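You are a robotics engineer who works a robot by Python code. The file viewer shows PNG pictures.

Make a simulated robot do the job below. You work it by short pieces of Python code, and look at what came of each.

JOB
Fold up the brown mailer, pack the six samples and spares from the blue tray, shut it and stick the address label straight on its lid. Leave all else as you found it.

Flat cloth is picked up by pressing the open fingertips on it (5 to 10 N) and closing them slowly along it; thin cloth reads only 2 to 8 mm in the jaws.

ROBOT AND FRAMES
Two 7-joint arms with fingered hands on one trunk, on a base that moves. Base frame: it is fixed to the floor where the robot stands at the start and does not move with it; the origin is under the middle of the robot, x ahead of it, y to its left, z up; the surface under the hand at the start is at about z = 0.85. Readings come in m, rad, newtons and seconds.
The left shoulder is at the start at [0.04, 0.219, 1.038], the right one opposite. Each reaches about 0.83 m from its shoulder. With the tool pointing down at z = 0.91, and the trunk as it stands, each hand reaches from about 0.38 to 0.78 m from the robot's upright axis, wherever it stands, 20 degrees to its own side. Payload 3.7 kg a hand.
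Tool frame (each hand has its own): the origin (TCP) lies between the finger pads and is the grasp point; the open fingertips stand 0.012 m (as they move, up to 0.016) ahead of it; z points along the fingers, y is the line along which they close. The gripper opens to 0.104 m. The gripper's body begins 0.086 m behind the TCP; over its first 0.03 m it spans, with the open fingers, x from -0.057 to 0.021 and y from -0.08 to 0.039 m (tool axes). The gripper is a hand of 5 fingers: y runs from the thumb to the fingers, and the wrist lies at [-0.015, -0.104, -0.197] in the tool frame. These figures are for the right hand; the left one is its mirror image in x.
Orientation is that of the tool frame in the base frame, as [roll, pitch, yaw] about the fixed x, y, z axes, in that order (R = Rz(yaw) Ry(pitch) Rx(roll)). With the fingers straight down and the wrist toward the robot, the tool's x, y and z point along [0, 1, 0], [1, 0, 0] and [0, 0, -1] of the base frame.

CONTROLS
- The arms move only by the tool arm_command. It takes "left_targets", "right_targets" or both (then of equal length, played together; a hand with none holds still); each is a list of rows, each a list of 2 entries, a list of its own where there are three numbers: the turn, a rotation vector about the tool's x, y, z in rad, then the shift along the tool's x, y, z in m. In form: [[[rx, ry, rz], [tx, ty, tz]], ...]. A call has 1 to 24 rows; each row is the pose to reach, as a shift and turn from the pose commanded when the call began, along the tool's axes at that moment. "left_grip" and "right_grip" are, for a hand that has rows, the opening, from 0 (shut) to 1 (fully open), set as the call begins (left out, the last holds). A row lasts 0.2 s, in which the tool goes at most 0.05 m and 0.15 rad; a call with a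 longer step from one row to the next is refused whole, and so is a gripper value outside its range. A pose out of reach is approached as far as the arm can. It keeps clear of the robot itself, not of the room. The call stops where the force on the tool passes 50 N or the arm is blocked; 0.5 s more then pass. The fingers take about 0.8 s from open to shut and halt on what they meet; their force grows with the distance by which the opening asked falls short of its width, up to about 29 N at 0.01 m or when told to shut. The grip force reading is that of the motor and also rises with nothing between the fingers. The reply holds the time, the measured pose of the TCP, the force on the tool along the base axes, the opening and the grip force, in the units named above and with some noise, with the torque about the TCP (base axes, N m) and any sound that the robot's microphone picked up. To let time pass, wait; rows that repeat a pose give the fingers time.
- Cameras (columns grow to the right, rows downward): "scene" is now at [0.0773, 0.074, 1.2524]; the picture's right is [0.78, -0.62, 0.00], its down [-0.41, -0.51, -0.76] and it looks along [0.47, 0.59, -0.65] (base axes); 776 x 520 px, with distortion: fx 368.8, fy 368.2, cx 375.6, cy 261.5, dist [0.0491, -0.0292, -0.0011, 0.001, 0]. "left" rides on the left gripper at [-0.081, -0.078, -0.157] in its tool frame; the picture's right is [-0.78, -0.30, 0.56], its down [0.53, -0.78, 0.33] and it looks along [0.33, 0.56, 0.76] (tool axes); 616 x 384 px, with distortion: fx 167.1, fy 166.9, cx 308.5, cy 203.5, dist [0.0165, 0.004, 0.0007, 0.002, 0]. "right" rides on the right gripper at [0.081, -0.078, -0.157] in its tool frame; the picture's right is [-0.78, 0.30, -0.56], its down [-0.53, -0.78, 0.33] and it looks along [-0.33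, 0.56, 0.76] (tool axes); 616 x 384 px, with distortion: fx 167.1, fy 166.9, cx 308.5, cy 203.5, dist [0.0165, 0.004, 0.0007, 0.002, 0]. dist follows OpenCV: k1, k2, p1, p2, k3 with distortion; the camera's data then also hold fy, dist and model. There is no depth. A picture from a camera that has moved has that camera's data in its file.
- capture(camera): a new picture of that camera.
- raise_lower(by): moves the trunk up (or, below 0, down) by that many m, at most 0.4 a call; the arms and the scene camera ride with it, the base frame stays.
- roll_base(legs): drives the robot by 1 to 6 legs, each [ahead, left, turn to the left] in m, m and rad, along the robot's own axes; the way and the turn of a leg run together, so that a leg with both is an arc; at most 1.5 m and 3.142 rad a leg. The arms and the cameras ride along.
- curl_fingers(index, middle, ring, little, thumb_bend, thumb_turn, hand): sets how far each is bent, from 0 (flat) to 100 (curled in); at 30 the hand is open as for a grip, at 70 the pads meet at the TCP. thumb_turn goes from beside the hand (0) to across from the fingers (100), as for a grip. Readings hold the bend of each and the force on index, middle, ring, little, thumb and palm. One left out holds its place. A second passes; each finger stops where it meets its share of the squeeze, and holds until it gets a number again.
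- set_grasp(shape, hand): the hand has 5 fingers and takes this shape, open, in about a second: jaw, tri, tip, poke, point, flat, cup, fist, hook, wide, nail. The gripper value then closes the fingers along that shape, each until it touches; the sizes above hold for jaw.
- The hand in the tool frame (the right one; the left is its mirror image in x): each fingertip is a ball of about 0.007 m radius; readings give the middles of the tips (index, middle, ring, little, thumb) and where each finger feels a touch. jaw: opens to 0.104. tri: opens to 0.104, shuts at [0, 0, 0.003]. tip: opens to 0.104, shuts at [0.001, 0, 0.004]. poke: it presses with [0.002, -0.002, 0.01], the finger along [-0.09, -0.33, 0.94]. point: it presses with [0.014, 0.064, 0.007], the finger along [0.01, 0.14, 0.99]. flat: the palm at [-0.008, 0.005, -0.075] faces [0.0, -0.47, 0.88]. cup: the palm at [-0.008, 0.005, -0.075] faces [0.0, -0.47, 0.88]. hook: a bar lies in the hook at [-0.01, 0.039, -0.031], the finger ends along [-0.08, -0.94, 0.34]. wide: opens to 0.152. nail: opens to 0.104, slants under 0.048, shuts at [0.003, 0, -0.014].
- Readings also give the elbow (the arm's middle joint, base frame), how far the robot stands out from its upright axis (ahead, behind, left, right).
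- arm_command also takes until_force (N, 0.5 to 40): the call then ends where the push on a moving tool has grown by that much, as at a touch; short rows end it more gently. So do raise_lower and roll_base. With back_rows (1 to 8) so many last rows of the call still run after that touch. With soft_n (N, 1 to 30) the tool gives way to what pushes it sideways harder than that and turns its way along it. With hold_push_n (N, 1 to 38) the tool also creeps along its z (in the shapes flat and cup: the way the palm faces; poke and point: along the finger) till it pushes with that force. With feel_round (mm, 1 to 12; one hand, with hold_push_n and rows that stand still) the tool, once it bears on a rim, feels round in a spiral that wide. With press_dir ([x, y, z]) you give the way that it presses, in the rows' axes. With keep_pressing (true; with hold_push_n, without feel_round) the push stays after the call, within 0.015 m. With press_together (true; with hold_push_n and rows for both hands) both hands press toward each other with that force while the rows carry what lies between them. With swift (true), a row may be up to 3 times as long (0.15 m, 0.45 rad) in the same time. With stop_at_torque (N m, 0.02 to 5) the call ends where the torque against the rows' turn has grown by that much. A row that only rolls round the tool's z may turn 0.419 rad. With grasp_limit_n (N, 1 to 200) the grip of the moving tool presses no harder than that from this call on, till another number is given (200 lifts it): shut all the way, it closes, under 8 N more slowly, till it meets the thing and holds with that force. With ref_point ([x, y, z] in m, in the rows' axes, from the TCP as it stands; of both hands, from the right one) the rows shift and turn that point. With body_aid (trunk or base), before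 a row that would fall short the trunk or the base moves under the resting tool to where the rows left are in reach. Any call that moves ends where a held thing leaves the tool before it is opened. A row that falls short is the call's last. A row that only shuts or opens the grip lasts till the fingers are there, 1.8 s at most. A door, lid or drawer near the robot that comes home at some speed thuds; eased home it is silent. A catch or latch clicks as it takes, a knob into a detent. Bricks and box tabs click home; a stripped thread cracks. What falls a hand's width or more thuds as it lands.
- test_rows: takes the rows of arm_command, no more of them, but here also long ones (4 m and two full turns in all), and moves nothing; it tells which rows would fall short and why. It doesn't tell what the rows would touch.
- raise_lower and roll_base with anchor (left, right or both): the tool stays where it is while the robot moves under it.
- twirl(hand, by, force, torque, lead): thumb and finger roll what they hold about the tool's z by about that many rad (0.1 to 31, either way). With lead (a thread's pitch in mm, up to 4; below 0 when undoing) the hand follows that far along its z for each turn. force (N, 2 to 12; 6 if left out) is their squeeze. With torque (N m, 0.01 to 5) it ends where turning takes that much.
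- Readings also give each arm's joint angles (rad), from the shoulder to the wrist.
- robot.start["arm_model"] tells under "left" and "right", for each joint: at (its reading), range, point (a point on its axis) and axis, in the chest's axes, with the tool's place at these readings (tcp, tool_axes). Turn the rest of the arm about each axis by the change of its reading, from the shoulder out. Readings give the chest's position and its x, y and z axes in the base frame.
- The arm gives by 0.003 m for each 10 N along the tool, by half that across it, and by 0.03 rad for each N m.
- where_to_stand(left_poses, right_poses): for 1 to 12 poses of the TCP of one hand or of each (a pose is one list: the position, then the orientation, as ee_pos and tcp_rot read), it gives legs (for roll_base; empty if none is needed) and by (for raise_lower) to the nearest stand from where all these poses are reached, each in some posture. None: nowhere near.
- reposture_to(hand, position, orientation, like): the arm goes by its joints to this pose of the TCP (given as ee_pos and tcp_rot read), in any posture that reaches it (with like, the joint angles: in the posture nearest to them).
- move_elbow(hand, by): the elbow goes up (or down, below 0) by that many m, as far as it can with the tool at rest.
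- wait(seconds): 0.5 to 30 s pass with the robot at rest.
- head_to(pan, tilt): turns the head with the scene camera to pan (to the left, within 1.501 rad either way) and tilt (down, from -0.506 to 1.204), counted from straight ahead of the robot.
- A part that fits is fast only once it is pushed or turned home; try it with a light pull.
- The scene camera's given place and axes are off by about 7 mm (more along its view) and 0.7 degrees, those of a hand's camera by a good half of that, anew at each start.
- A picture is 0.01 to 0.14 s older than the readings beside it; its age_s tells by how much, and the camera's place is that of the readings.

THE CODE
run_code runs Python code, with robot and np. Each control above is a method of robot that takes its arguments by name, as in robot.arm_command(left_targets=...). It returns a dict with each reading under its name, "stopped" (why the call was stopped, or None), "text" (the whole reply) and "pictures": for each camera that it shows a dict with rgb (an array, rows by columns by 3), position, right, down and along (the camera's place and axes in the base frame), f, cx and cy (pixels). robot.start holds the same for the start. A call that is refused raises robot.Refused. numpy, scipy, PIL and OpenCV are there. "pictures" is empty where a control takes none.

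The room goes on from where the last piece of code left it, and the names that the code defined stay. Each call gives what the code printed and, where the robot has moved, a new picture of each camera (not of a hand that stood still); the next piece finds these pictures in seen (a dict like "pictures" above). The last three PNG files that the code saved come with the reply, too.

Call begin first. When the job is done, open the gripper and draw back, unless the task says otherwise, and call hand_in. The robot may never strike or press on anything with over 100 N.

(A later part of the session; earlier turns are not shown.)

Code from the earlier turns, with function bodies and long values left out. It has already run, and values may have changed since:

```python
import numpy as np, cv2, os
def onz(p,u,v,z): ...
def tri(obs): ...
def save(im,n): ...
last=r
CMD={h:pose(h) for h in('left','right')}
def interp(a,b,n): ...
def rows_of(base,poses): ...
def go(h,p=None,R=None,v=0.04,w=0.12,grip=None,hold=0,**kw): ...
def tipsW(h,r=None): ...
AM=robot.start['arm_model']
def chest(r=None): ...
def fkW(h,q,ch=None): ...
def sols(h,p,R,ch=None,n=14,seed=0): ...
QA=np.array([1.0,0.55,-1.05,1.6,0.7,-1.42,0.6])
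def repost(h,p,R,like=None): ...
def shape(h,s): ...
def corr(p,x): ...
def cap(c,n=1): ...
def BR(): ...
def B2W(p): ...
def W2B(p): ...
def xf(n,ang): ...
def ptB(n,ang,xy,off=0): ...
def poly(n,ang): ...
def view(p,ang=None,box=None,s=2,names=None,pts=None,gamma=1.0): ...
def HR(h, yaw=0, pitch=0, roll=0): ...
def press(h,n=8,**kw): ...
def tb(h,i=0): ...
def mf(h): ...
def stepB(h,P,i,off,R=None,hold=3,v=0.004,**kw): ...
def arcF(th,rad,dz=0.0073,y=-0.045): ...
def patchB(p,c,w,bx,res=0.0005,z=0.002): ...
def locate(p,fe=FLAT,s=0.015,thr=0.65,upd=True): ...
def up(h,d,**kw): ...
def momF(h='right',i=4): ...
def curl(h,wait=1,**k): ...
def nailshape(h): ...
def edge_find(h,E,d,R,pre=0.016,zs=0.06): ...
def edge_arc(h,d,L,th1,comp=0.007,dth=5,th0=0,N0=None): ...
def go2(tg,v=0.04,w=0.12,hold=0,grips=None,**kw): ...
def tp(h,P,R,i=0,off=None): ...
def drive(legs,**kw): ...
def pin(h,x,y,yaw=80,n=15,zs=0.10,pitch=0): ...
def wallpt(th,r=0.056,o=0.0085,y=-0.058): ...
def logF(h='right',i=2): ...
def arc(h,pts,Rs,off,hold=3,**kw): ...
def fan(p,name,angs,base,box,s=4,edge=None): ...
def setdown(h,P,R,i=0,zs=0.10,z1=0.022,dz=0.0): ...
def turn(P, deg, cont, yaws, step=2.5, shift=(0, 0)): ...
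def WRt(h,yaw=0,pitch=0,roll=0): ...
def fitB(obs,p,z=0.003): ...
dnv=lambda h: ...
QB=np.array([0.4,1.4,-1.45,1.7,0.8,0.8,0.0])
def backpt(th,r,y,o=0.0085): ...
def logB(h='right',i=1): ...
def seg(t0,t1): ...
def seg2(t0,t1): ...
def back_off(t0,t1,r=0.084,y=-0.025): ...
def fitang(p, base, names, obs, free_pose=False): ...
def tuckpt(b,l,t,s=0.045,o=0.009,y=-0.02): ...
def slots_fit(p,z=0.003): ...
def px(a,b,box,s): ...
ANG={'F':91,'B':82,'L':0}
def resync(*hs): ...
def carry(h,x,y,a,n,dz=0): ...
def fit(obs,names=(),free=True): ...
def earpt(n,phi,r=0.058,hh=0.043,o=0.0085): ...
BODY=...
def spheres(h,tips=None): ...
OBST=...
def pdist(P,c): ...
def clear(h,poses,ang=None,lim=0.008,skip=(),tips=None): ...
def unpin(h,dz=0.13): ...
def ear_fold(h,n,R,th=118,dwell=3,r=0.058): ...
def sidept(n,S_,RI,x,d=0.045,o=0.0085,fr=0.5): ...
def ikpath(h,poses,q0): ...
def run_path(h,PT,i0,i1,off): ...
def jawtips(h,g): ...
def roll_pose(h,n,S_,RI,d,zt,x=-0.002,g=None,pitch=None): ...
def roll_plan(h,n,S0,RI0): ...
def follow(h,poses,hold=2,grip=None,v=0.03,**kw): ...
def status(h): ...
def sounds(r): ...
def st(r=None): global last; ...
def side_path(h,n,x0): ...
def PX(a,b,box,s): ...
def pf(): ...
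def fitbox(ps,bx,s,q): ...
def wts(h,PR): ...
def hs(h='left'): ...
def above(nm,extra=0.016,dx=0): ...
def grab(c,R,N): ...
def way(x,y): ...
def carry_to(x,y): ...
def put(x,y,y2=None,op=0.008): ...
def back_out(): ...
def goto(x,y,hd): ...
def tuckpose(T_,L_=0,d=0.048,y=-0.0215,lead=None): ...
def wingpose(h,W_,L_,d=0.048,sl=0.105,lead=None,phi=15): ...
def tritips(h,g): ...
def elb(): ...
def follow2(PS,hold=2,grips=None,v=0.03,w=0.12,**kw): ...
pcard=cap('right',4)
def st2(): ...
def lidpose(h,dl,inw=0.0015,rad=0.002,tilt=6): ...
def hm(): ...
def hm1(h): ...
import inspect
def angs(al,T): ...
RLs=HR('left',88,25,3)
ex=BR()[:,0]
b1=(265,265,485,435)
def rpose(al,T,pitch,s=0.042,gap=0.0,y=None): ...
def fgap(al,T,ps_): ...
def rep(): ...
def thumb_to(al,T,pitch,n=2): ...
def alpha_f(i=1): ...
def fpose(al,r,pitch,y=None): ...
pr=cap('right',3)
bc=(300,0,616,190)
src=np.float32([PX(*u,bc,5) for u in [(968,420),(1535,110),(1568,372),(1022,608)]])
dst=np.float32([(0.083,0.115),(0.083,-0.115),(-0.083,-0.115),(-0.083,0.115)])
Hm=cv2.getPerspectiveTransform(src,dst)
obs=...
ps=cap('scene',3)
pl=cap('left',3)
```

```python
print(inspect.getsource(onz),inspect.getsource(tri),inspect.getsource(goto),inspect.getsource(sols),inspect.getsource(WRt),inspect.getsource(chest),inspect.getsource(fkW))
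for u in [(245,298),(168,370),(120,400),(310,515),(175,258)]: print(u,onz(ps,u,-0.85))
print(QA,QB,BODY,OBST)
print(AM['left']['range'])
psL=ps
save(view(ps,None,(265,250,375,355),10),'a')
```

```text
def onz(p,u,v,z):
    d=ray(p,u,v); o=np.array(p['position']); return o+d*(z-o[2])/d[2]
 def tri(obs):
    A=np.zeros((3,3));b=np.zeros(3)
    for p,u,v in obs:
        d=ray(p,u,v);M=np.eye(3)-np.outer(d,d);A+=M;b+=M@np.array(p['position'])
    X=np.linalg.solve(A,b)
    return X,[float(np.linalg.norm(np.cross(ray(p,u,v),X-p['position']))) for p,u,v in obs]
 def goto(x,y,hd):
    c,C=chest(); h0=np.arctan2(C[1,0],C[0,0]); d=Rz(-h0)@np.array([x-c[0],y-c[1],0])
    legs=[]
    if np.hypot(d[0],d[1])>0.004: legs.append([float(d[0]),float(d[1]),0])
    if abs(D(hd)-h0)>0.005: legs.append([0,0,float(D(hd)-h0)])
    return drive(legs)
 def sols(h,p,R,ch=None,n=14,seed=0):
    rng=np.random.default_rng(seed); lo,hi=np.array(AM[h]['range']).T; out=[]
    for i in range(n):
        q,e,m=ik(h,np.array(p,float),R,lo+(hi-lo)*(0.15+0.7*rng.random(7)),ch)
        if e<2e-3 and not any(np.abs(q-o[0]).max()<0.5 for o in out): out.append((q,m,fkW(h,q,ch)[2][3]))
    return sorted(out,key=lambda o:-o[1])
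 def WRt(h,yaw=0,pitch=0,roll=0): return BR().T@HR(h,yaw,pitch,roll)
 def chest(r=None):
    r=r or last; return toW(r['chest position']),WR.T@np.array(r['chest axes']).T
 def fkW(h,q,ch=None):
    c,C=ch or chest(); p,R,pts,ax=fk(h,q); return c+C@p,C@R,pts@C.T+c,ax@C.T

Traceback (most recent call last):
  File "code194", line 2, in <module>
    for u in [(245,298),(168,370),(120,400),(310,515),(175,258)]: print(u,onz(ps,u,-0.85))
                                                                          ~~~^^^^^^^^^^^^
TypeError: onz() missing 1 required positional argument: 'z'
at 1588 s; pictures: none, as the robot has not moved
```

```python
for u in [(245,298),(168,370),(120,400),(310,515),(175,258)]: print(u,onz(ps,*u,-0.85))
print(QA,QB,BODY,OBST)
print(AM['left']['range'])
psL=ps
save(view(ps,None,(265,250,375,355),10),'a')
for cx,cy,cz in [(-0.66,0.14,0.345),(-0.72,0.14,0.345),(-0.70,0.14,0.25),(-0.70,0.05,0.3)]:
  for pitch in (60,75):
    ch=(np.array([cx,cy,cz]),np.eye(3))
    print(cx,cy,cz,pitch,[(o[0].round(2),round(o[1],2),o[2].round(2)) for o in sols('left',[-0.105,0.388,0.076],WRt('left',0,pitch),ch,n=8)][:2])
```

```text
(245, 298) [ 0.4008  1.3094 -0.85  ]
(168, 370) [-0.0752  1.2648 -0.85  ]
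(120, 400) [-0.2606  1.3036 -0.85  ]
(310, 515) [-0.1708  0.4085 -0.85  ]
(175, 258) [ 0.4141  1.8861 -0.85  ]
[ 1.    0.55 -1.05  1.6   0.7  -1.42  0.6 ] [ 0.4   1.4  -1.45  1.7   0.8   0.8   0.  ] [('palm', 0, 0, -0.098, 0.018), ('palm', -0.03, 0, -0.098, 0.018), ('palm', 0, -0.03, -0.113, 0.022), ('palm', -0.03, -0.03, -0.113, 0.022), ('ring', -0.015, -0.062, -0.141, 0.036), ('wrist', -0.015, -0.085, -0.172, 0.036), ('wrist', -0.015, -0.104, -0.197, 0.052), ('cam', 0.088, -0.089, -0.172, 0.022), ('cam', 0.045, -0.09, -0.175, 0.012)] {'disp': ([-0.083, 0.325, 0], [0.027, 0.445, 0.076]), 'label': ([-0.118, 0.34, 0.06], [0.0, 0.43, 0.078]), 'table': ([-0.217, -0.8, -0.04], [0.46, 0.5, 0.0]), 'tray': ([0.112, 0.212, 0], [0.452, 0.44, 0.012])}
[[-1.15192, 2.96706], [-0.40143, 2.56563], [-2.56563, 2.56563], [0.03491, 2.51327], [-2.86234, 2.86234], [-2.00713, 2.00713], [-3.00197, 3.00197]]
-0.66 0.14 0.345 60 [(array([ 0.06,  0.64, -0.44,  1.87, -1.14, -0.53,  1.7 ]), np.float64(0.65), array([-0.59,  0.54,  0.09])), (array([ 0.49,  0.95, -1.12,  1.87,  2.08,  0.95, -1.13]), np.float64(0.65), array([-0.52,  0.61,  0.18]))]
-0.66 0.14 0.345 75 [(array([ 0.39,  0.84, -1.06,  1.67,  1.63,  1.06, -0.85]), np.float64(0.84), array([-0.53,  0.58,  0.14])), (array([-0.05,  0.17, -0.02,  1.67,  0.27,  0.34, -0.11]), np.float64(0.57), array([-0.62,  0.41,  0.03]))]
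-0.72 0.14 0.345 60 [(array([ 0.25,  0.58, -0.49,  1.66, -1.14, -0.46,  1.72]), np.float64(0.85), array([-0.6 ,  0.52,  0.09])), (array([ 0.58,  0.83, -1.07,  1.66,  2.09,  0.81, -1.12]), np.float64(0.77), array([-0.55,  0.58,  0.16]))]
-0.72 0.14 0.345 75 [(array([ 0.52,  0.73, -1.05,  1.46,  1.61,  0.96, -0.77]), np.float64(1.05), array([-0.55,  0.55,  0.14])), (array([ 0.14,  0.14, -0.02,  1.46,  0.17,  0.36, -0.02]), np.float64(0.55), array([-0.62,  0.4 ,  0.04]))]
-0.7 0.14 0.25 60 [(array([ 0.39,  0.82, -0.62,  1.95, -0.67, -0.7 ,  1.47]), np.float64(0.56), array([-0.56,  0.58,  0.05])), (array([ 0.17,  0.19,  0.01,  1.95,  0.05, -0.43,  0.15]), np.float64(0.56), array([-0.59,  0.42, -0.05]))]
-0.7 0.14 0.25 75 [(array([ 0.18,  0.54, -0.35,  1.81, -1.46, -0.45,  1.92]), np.float64(0.7), array([-0.59,  0.51, -0.02])), (array([ 0.6 ,  0.91, -1.06,  1.81,  1.92,  0.95, -1.05]), np.float64(0.7), array([-0.53,  0.6 ,  0.09]))]
-0.7 0.05 0.3 60 [(array([ 0.13,  0.75, -0.25,  1.76, -0.91, -0.31,  1.64]), np.float64(0.75), array([-0.61,  0.48,  0.07])), (array([ 0.1 ,  0.38,  0.11,  1.76,  0.56, -0.2 , -0.17]), np.float64(0.75), array([-0.61,  0.39,  0.01]))]
-0.7 0.05 0.3 75 [(array([ 0.56,  1.02, -1.1 ,  1.59,  1.69,  0.96, -0.63]), np.float64(0.93), array([-0.56,  0.53,  0.15])), (array([0.09, 0.4 , 0.03, 1.59, 0.34, 0.27, 0.06]), np.float64(0.8), array([-0.62,  0.39,  0.01]))]
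at 1588 s; pictures: a.png
```

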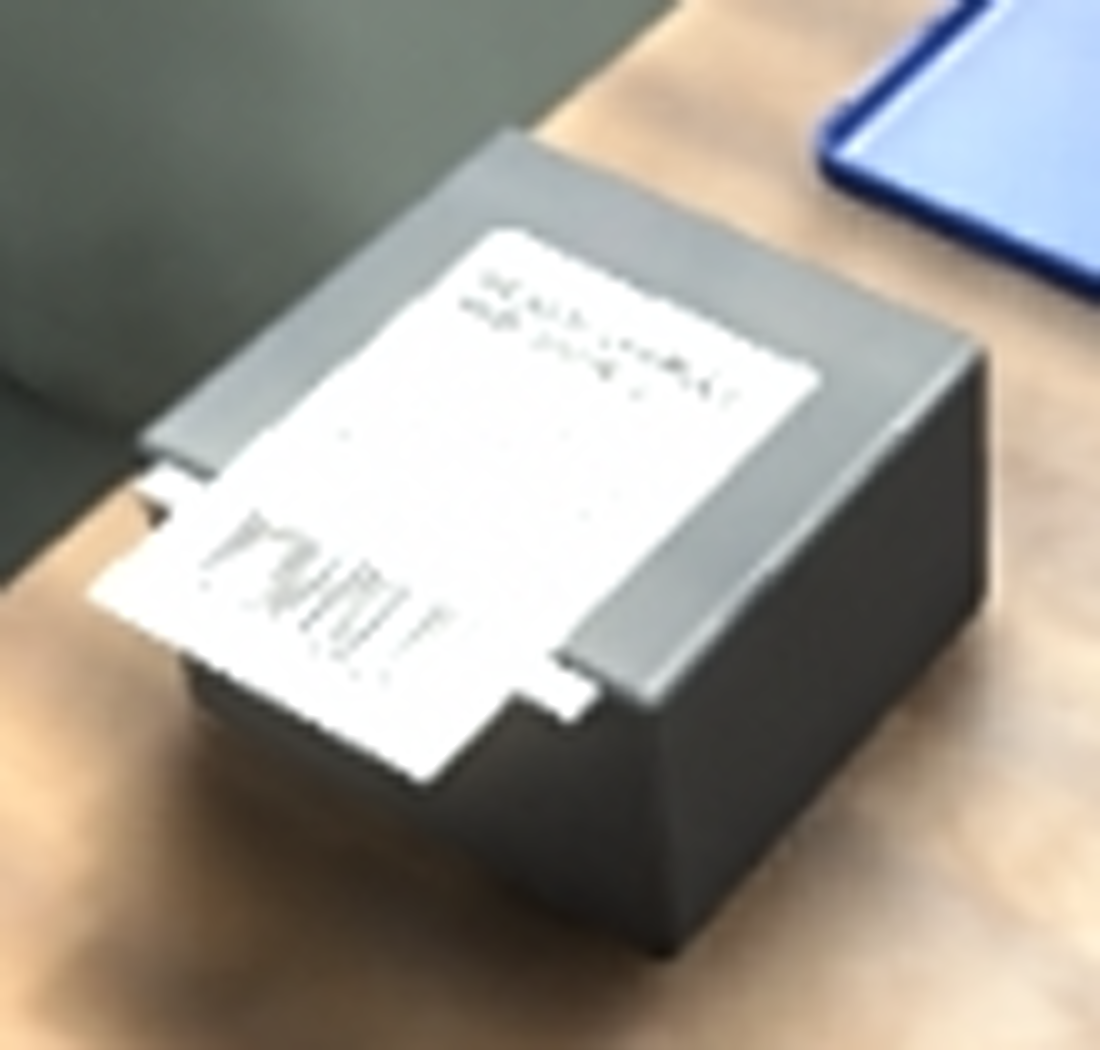

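```python
goto(-0.72,0.14,0); resync('left','right'); elb()
st(robot.head_to(pan=0.25,tilt=0.6))
shape('left','tri'); go('left',grip=0.3,hold=4,quiet=True)
QL=np.array([0.52,0.73,-1.05,1.46,1.61,0.96,-0.77])
repost('left',[-0.17,0.388,0.19],WRt('left',0,70),like=QL); elb()
go('left',[-0.16,0.388,0.10],WRt('left',0,70),v=0.02,hold=2); elb(); print(last['left_joint angles'])
ps=cap('scene',3); pl=cap('left',3); save(view(ps,None,None,2),'a'); save(view(pl,None,None,2),'b')
```

```text
[-0.2462, 0.1971, 0.393] None [-0.7217  0.1382  0.3535]
elbows {'left': array([-0.676,  0.674,  0.363]), 'right': array([-0.614, -0.39 ,  0.349])} [-0.721  0.138  0.354]
like [ 0.35  0.95 -0.77  2.04  2.07  0.86 -1.28] 1.8503238965332567e-16 0.47212741797977653
Traceback (most recent call last):
  File "code196", line 5, in <module>
    repost('left',[-0.17,0.388,0.19],WRt('left',0,70),like=QL); elb()
    ~~~~~~^^^^^^^^^^^^^^^^^^^^^^^^^^^^^^^^^^^^^^^^^^^^^^^^^^^^
  File "code12", line 7, in repost
    r=st(robot.reposture_to(hand=h,position=frW(p).tolist(),orientation=eul(R),like=q.tolist()))
         ~~~~~~~~~~~~~~~~~~^^^^^^^^^^^^^^^^^^^^^^^^^^^^^^^^^^^^^^^^^^^^^^^^^^^^^^^^^^^^^^^^^^^^
Refused: it found no way there; nothing moved
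at 1596 s; pictures: scene, right, left
```

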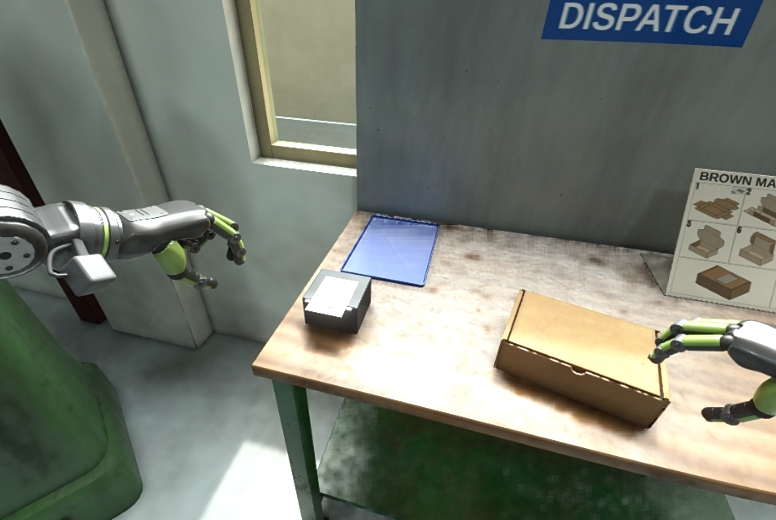

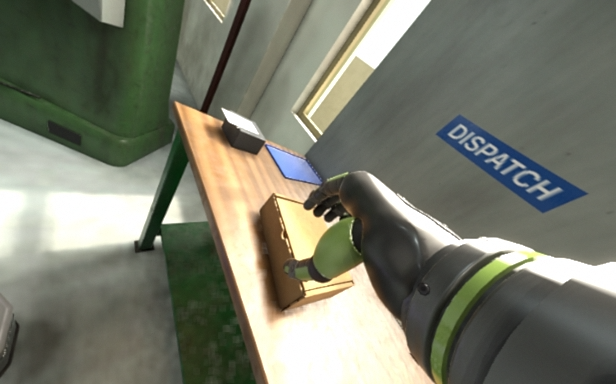

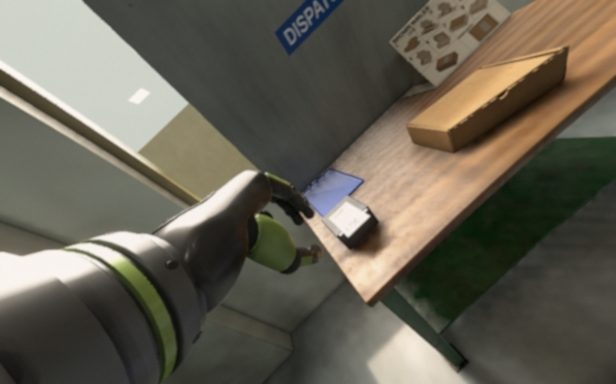

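```python
print(last['left_joint angles'],CMD['left'][0])
b=(np.array([-0.17,0.388,0.17]),WRt('left',0,65))
P=interp(CMD['left'],b,10)
print(robot.test_rows(left_targets=rows_of(CMD['left'],P+[(np.array([-0.11,0.388,0.076]),WRt('left',0,70))]))['text'])
ikpath('left',P,last['left_joint angles'])
```

```text
[1.232, 1.628, -1.049, 2.164, 1.45, -0.648, 0.271] [-0.2622  0.4597  0.2713]
every row is in reach
left fingertips at the last pose, as now bent (base frame): [[0.239, 0.66, 0.946], [0.232, 0.675, 0.946], [0.165, 0.665, 0.939], [0.155, 0.673, 0.94], [0.22, 0.661, 0.904]]
    0 [ 1.13  1.63 -1.04  2.2   1.21 -0.52  0.46]
    5 [ 0.77  1.4  -1.07  2.25 -0.36 -0.69  1.7 ]
    9 [ 0.37  0.97 -0.81  2.05 -0.97 -0.86  1.8 ]
  margin [0.31 0.28 0.25 0.24 0.24 0.26 0.29 0.34 0.39 0.47]
at 1596 s; pictures: scene
```

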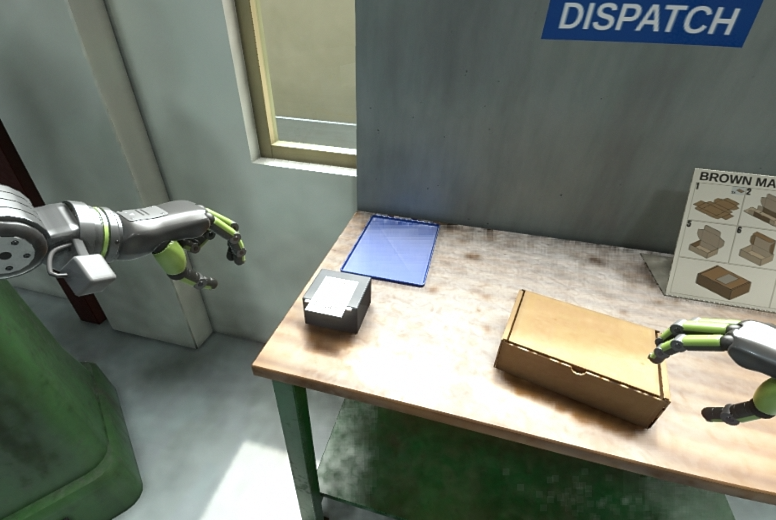

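```python
pl0=cap('left',3); ps0=cap('scene',3)
go('left',*b); elb()
pl1=cap('left',3)
go('left',[-0.16,0.388,0.095],WRt('left',0,70),v=0.02,hold=2); elb(); print(last['left_joint angles'])
ps=cap('scene',3); pl=cap('left',3); save(view(pl1,None,None,2),'a'); save(view(pl,None,None,2),'b')
```

```text
L p [-0.1695  0.3877  0.1706] F [-0.6  0.1  0.3] gap 0.0307 ff [0.0, 0.1, 0.1, 0.0, 0.0, 0.0]
elbows {'left': array([-0.561,  0.628,  0.242]), 'right': array([-0.613, -0.391,  0.347])} [-0.719  0.139  0.354]
  L p [-0.159   0.3895  0.0947] F [-0.7  0.1 -0.3] gap 0.0307 ff [0.0, 0.0, 0.0, 0.0, 0.0, 0.0]
elbows {'left': array([-0.554,  0.607,  0.199]), 'right': array([-0.613, -0.391,  0.347])} [-0.719  0.139  0.354]
[0.663, 0.939, -1.375, 1.766, -1.236, -1.143, 2.218]
at 1600 s; pictures: scene, left, a.png, b.png
```

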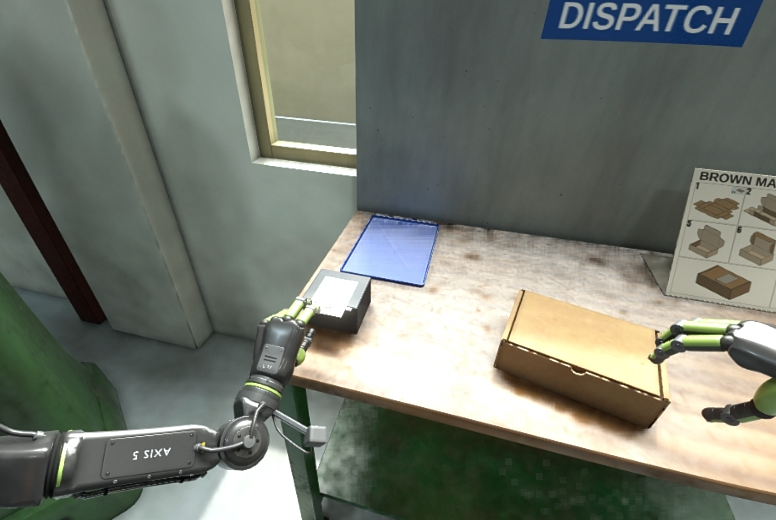

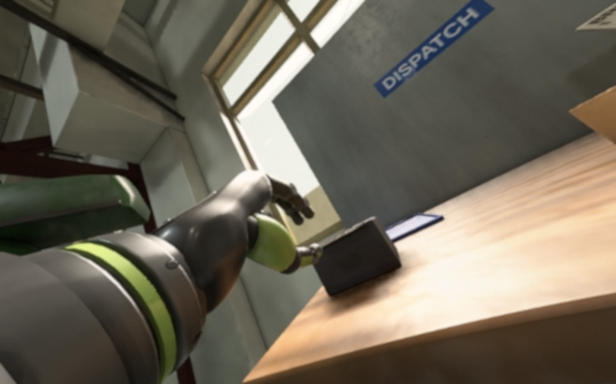

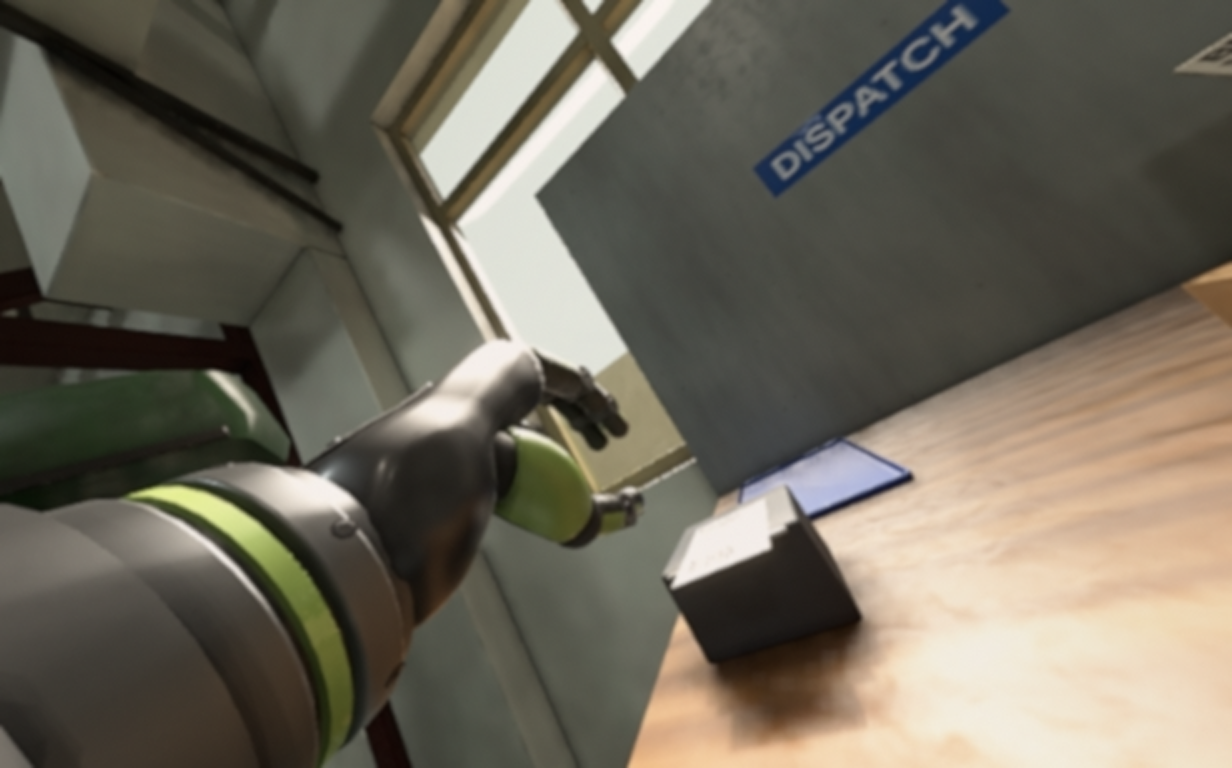

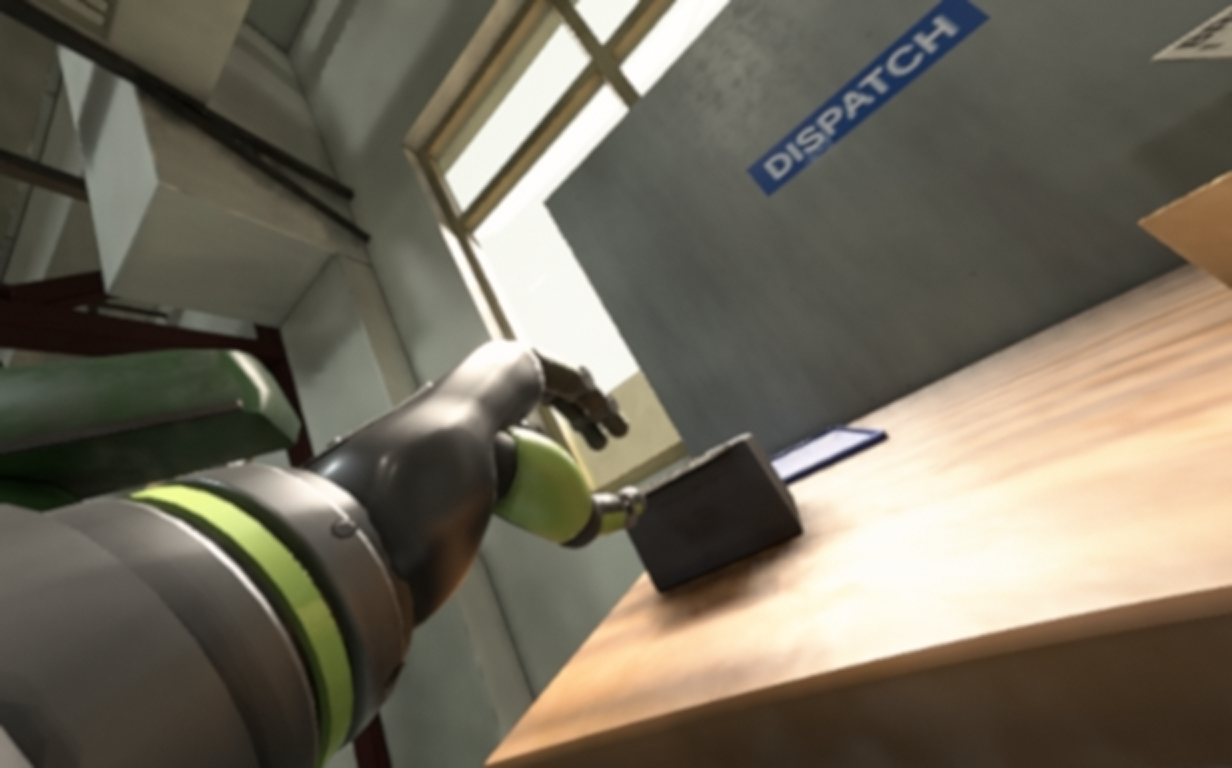

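```python
c1=(320,230,440,340); c2=(290,200,410,305); c3=(290,260,385,345)
save(view(pl1,None,c1,10,gamma=1.2),'a'); save(view(pl,None,c2,10,gamma=0.6),'b'); save(view(ps0,None,c3,12,gamma=1.5),'c')
```

```text
at 1600 s; pictures: a.png, b.png, c.png
```

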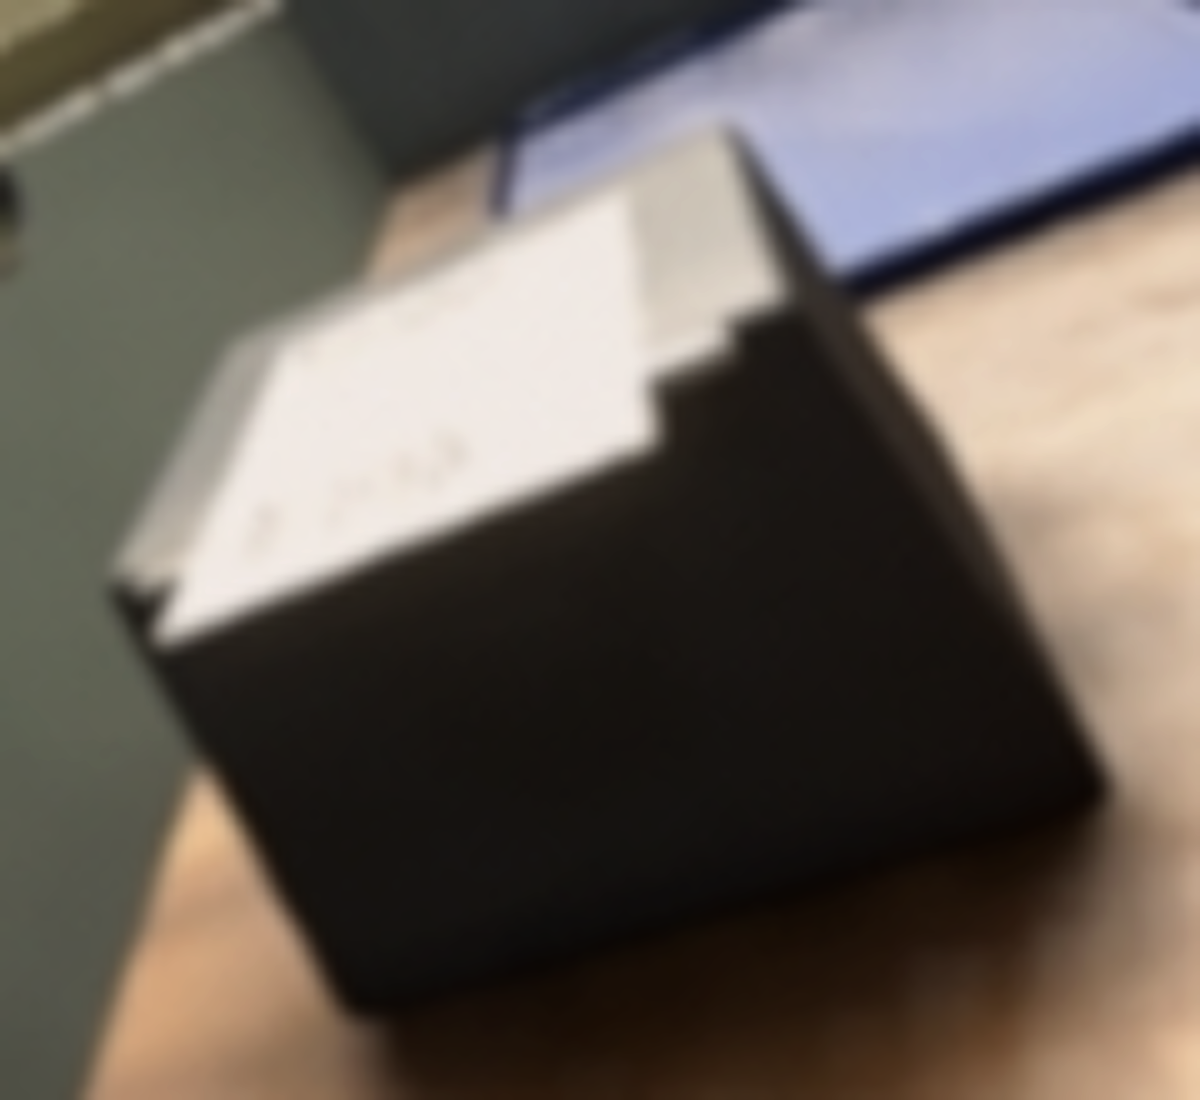

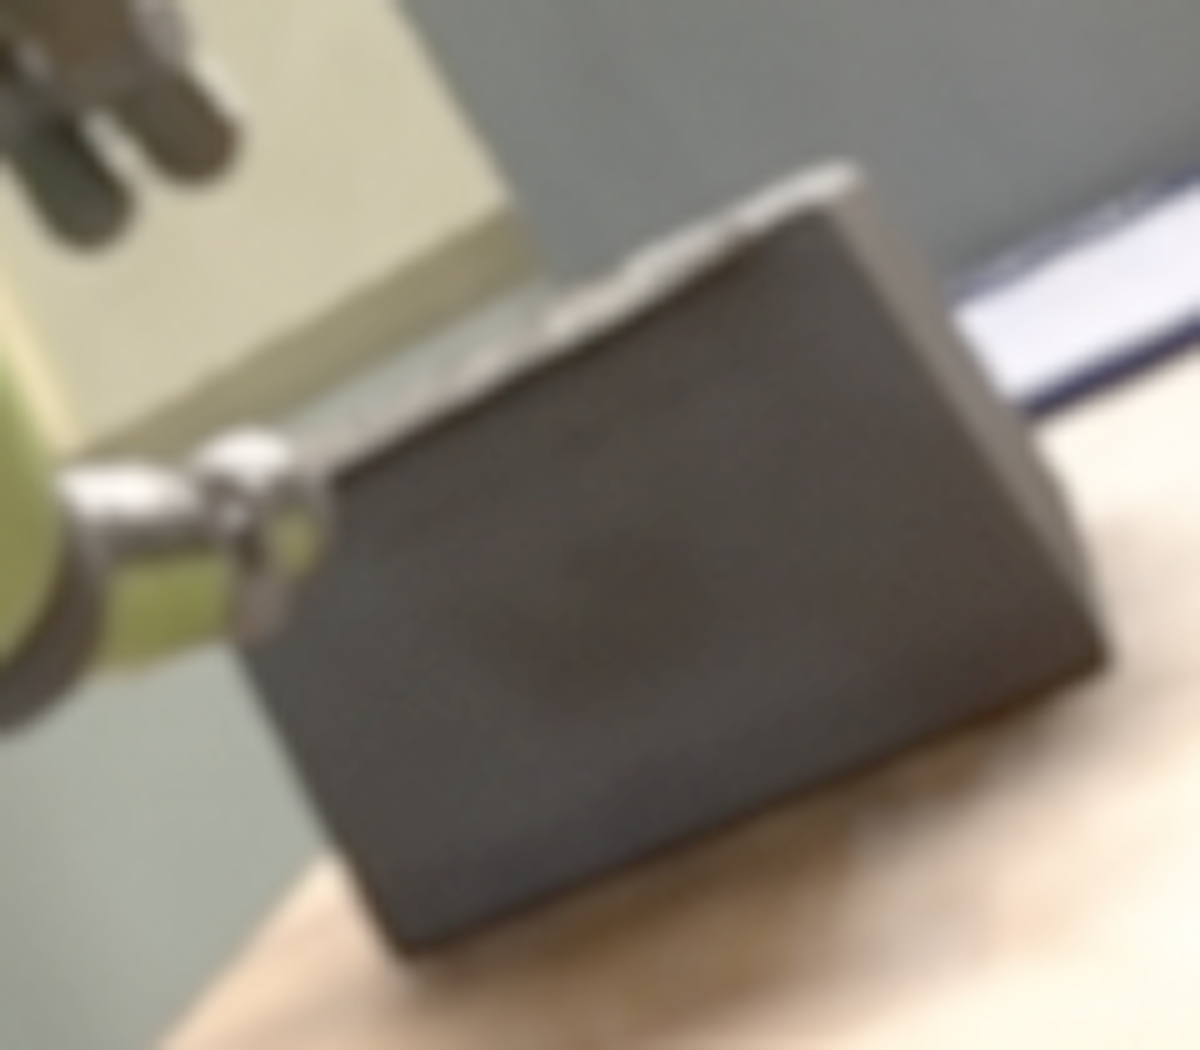

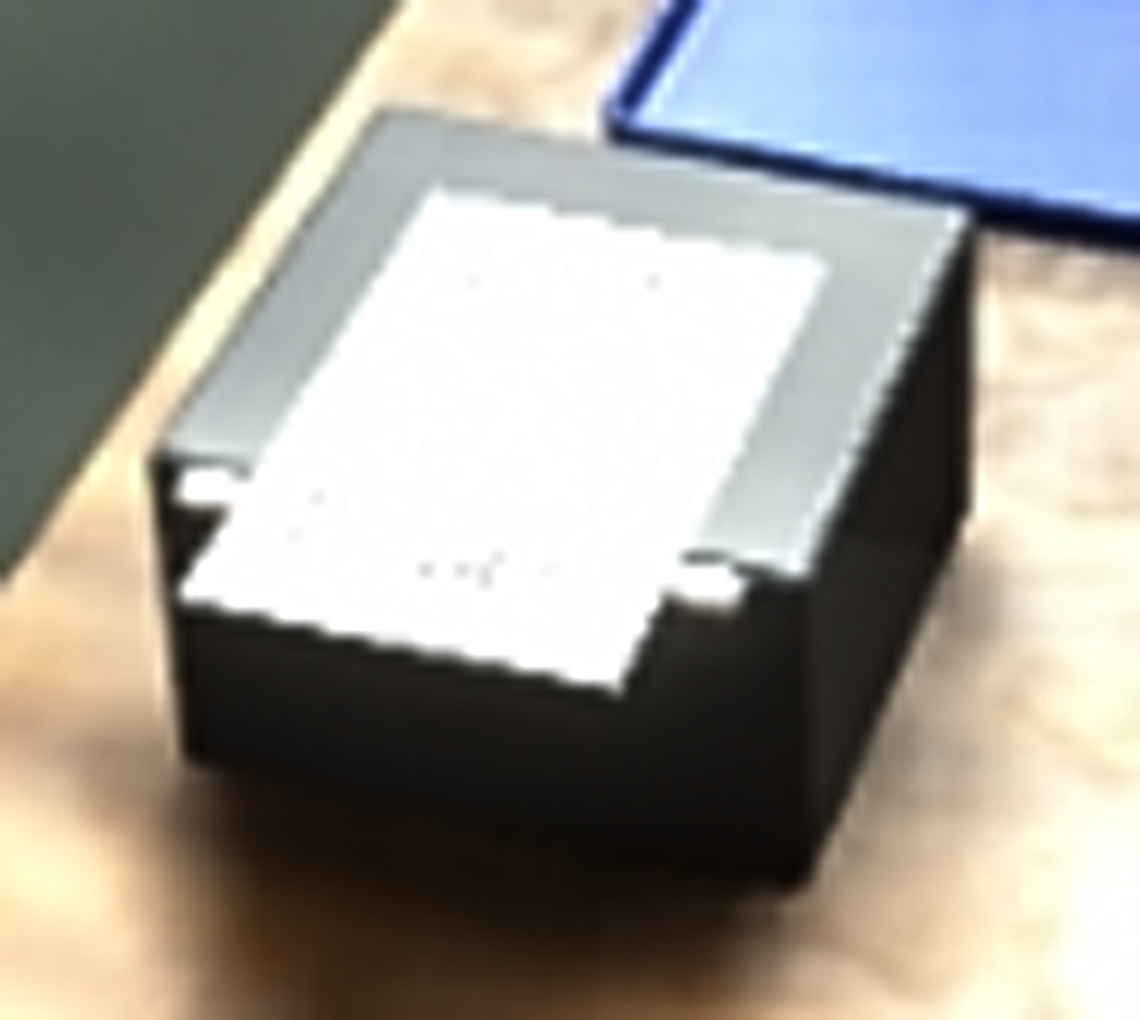

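```python
c0=(265,250,375,355)
pts={'nearL':[(85,595),(152,648),(175,598)],'nearR':[(425,785),(662,445),(620,692)],'farL':[(497,225),(282,340),(432,183)],'farR':[(825,375),(632,180),(830,260)],
'dispFR':[(655,700),(795,303),(808,578)],'dispFL':[(135,445),(108,578),(155,450)],'dispBR':[(990,350),(730,120),(975,208)],'botFR':[(672,962),(1112,800),(805,892)],'barR':[(572,723),(735,350),(728,607)]}
LP={}
for k,v in pts.items():
    X,e=tri([(psL,*PX(*v[0],c0,10)),(pl1,*PX(*v[1],c1,10)),(ps0,*PX(*v[2],c3,12))]); LP[k]=X; print(k,X.round(4),np.round(e,4))
for k in ('nearL','nearR','farL','farR'):
    print(k,[onz(p,*PX(*pts[k][i],c,s),0.0745).round(4) for i,(p,c,s) in enumerate([(psL,c0,10),(pl1,c1,10),(ps0,c3,12)])])
print(pl['position'],onz(pl,*PX(1112,662,c2,10),0),onz(pl,*PX(408,962,c2,10),0))
```

```text
nearL [-0.1172  0.4229  0.078 ] [0.001  0.0012 0.0005]
nearR [-0.1177  0.3461  0.0773] [0.0008 0.0013 0.0006]
farL [-0.0046  0.4212  0.0808] [0.0008 0.0007 0.0003]
farR [-0.0036  0.3449  0.0795] [0.0012 0.0011 0.0005]
dispFR [-0.0805  0.3262  0.0743] [0.0004 0.0011 0.0007]
dispFL [-0.0853  0.4403  0.0787] [0.0008 0.0008 0.0001]
dispBR [0.0228 0.3252 0.0755] [0.0015 0.0015 0.0001]
botFR [-0.0826  0.3269  0.0032] [0.0011 0.0023 0.0014]
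barR [-0.0926  0.3354  0.0756] [0.0014 0.0011 0.0004]
nearL [array([-0.1148,  0.4246,  0.0745]), array([-0.1061,  0.4296,  0.0745]), array([-0.1144,  0.4243,  0.0745])]
nearR [array([-0.116 ,  0.347 ,  0.0745]), array([-0.1081,  0.3489,  0.0745]), array([-0.1156,  0.3467,  0.0745])]
farL [array([0.0001, 0.4249, 0.0745]), array([0.0226, 0.431 , 0.0745]), array([0.0035, 0.4247, 0.0745])]
farR [array([0.0003, 0.3466, 0.0745]), array([0.0199, 0.3485, 0.0745]), array([0.0018, 0.3469, 0.0745])]
[-0.337   0.3042  0.0743] [-0.0611  0.3284  0.    ] [-0.0652  0.4479  0.    ]
at 1600 s; pictures: none, as the robot has not moved
```

```python
OBST['disp']=([-0.083,0.325,0],[0.027,0.445,0.076]); OBST['label']=([-0.0926,0.335,0.072],[-0.08,0.435,0.076])
RG=WRt('left',0,78); pG=np.array([-0.108,0.3845,0.0765])
clear('left',[(pG-[0.05,0,0],RG),(pG,RG)],None,lim=0.02)
go('left',pG-[0.045,0,0],RG,v=0.015,hold=2); elb()
resync('left')
go('left',pG-[0.015,0,0],RG,v=0.008,hold=3); print(tipsW('left')[[0,1,4]])
pl=cap('left',3); ps=cap('scene',3); save(view(pl,None,(265,165,385,285),9,gamma=0.7),'a'); save(view(ps,None,(280,260,385,360),10),'b')
```

```text
clear left {'disp/indextip': (0.0196, 1), 'label/indextip': (0.0151, 1), 'label/middletip': (0.016, 1), 'label/thumbtip': (0.02, 1)}
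  L p [-0.1531  0.386   0.0785] F [ 0.   0.1 -0.3] gap 0.0307 ff [0.0, 0.0, 0.1, 0.1, 0.1, 0.0]
elbows {'left': array([-0.544,  0.58 ,  0.173]), 'right': array([-0.613, -0.391,  0.347])} [-0.719  0.138  0.354]
  L p [-0.1212  0.3854  0.0754] F [-0.1  0.5  0.2] gap 0.0307 ff [0.0, 0.0, 0.0, 0.1, 0.0, 0.0]
[[-0.1121  0.3776  0.0955]
 [-0.1127  0.3937  0.0964]
 [-0.1242  0.3857  0.0511]]
at 1604 s; pictures: scene, left, a.png, b.png
```

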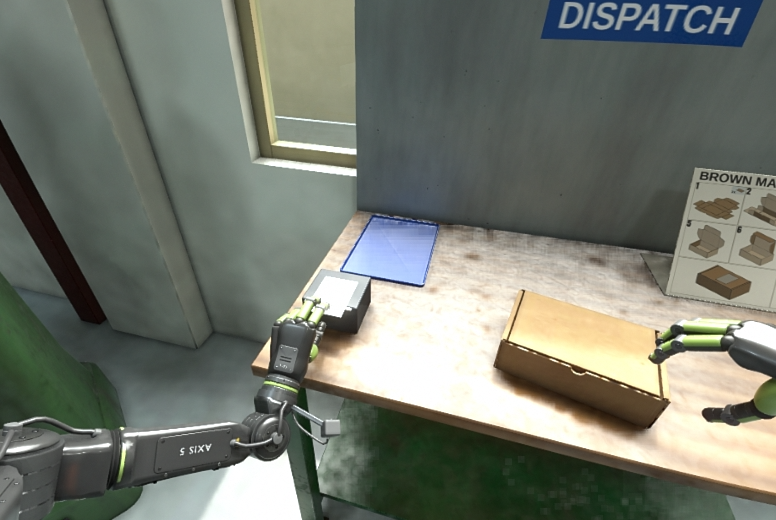

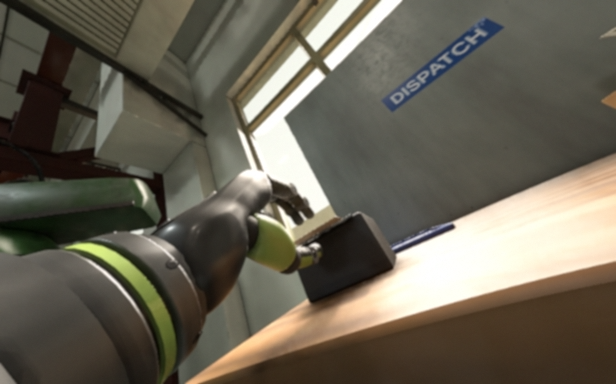

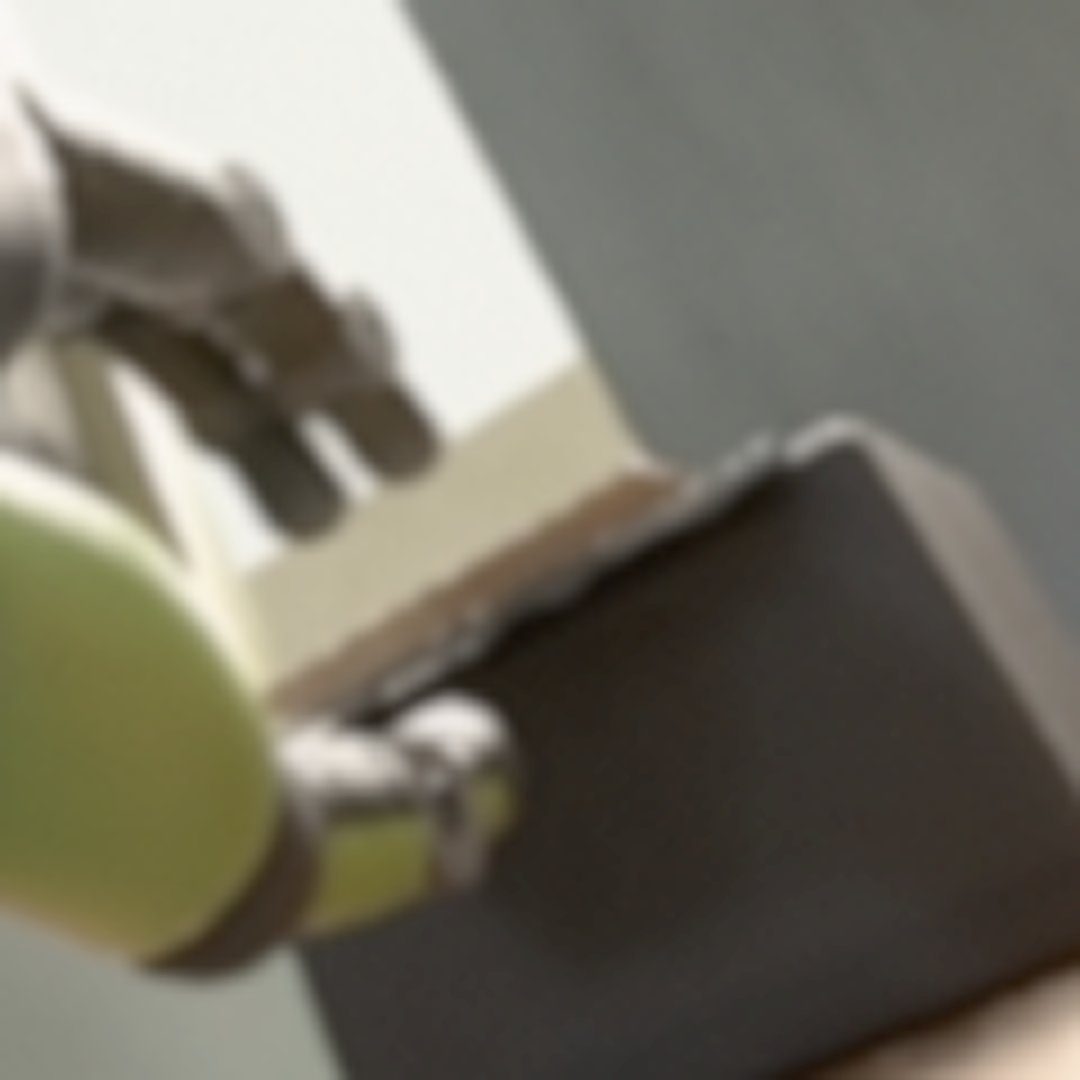

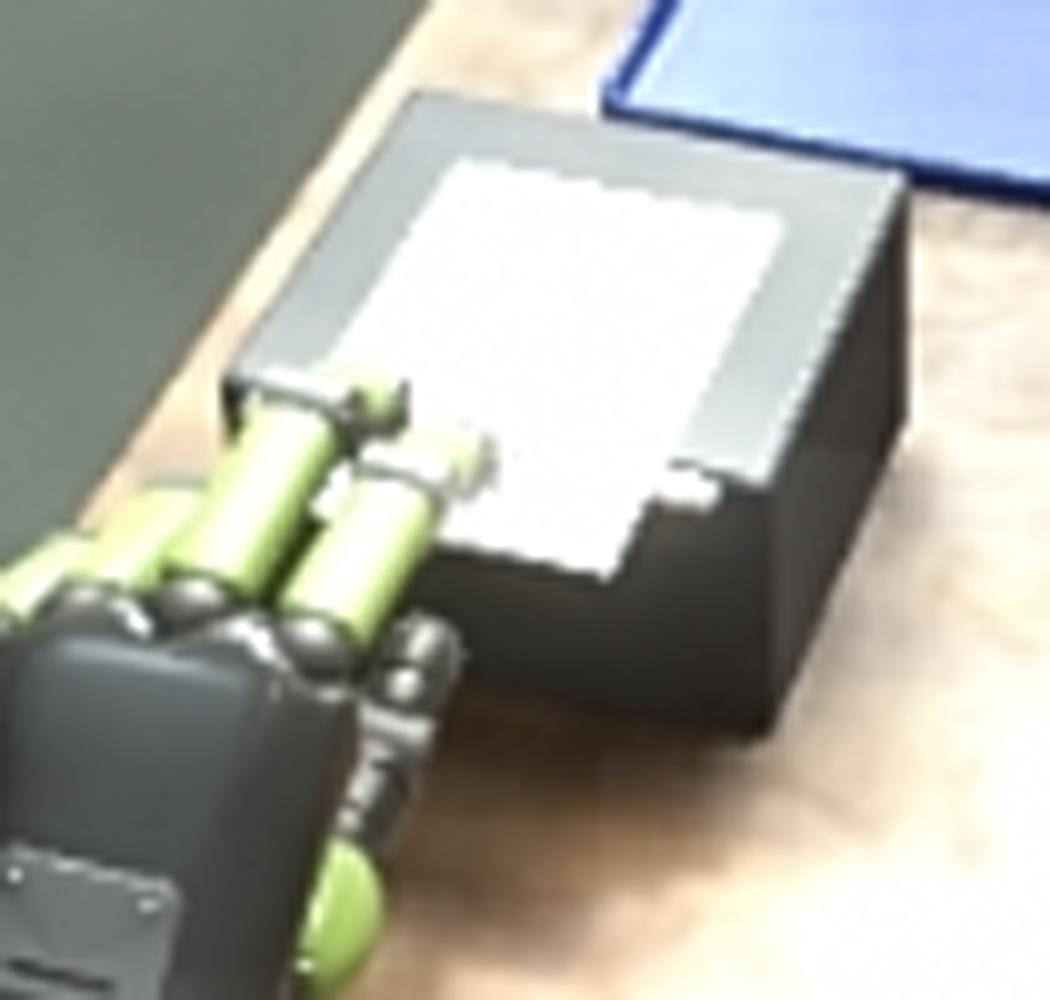

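```python
go('left',pG+[-0.001,-0.0005,0.0005],RG,v=0.004,hold=3); print(tipsW('left')[[0,1,4]])
go('left',grip=0.0,hold=8,grasp_limit_n=7); print(tipsW('left')[[0,1,4]],last['left_fingertips'],last['left_gripper_force'],last['left_wrist_torque'])
pl=cap('left',3); ps=cap('scene',3); save(view(pl,None,(265,165,385,285),9,gamma=0.7),'a'); save(view(ps,None,(280,260,385,360),10),'b')
```

```text
L p [-0.1084  0.3836  0.0748] F [ 0.3 -0.4 -0.4] gap 0.0307 ff [0.0, 0.0, 0.0, 0.0, 0.0, 0.1]
[[-0.0993  0.3758  0.0949]
 [-0.0998  0.3919  0.0958]
 [-0.1113  0.3839  0.0505]]
  L p [-0.1077  0.3828  0.0779] F [-0.5  0.2  3.1] gap 0.0002 ff [9.3, 0.9, 0.0, 0.0, 6.9, 0.0]
[[-0.1028  0.3739  0.0813]
 [-0.103   0.3908  0.0825]
 [-0.1058  0.3831  0.071 ]] [[-0.0089, 0.0043, 0.0041], [0.008, 0.0055, 0.0037], [0.0251, -0.0049, -0.0648], [0.0373, -0.0062, -0.07], [0.0003, -0.0064, 0.0033]] 6.9 [-0.06, -0.04, -0.03]
at 1609 s; pictures: scene, left, a.png, b.png
```

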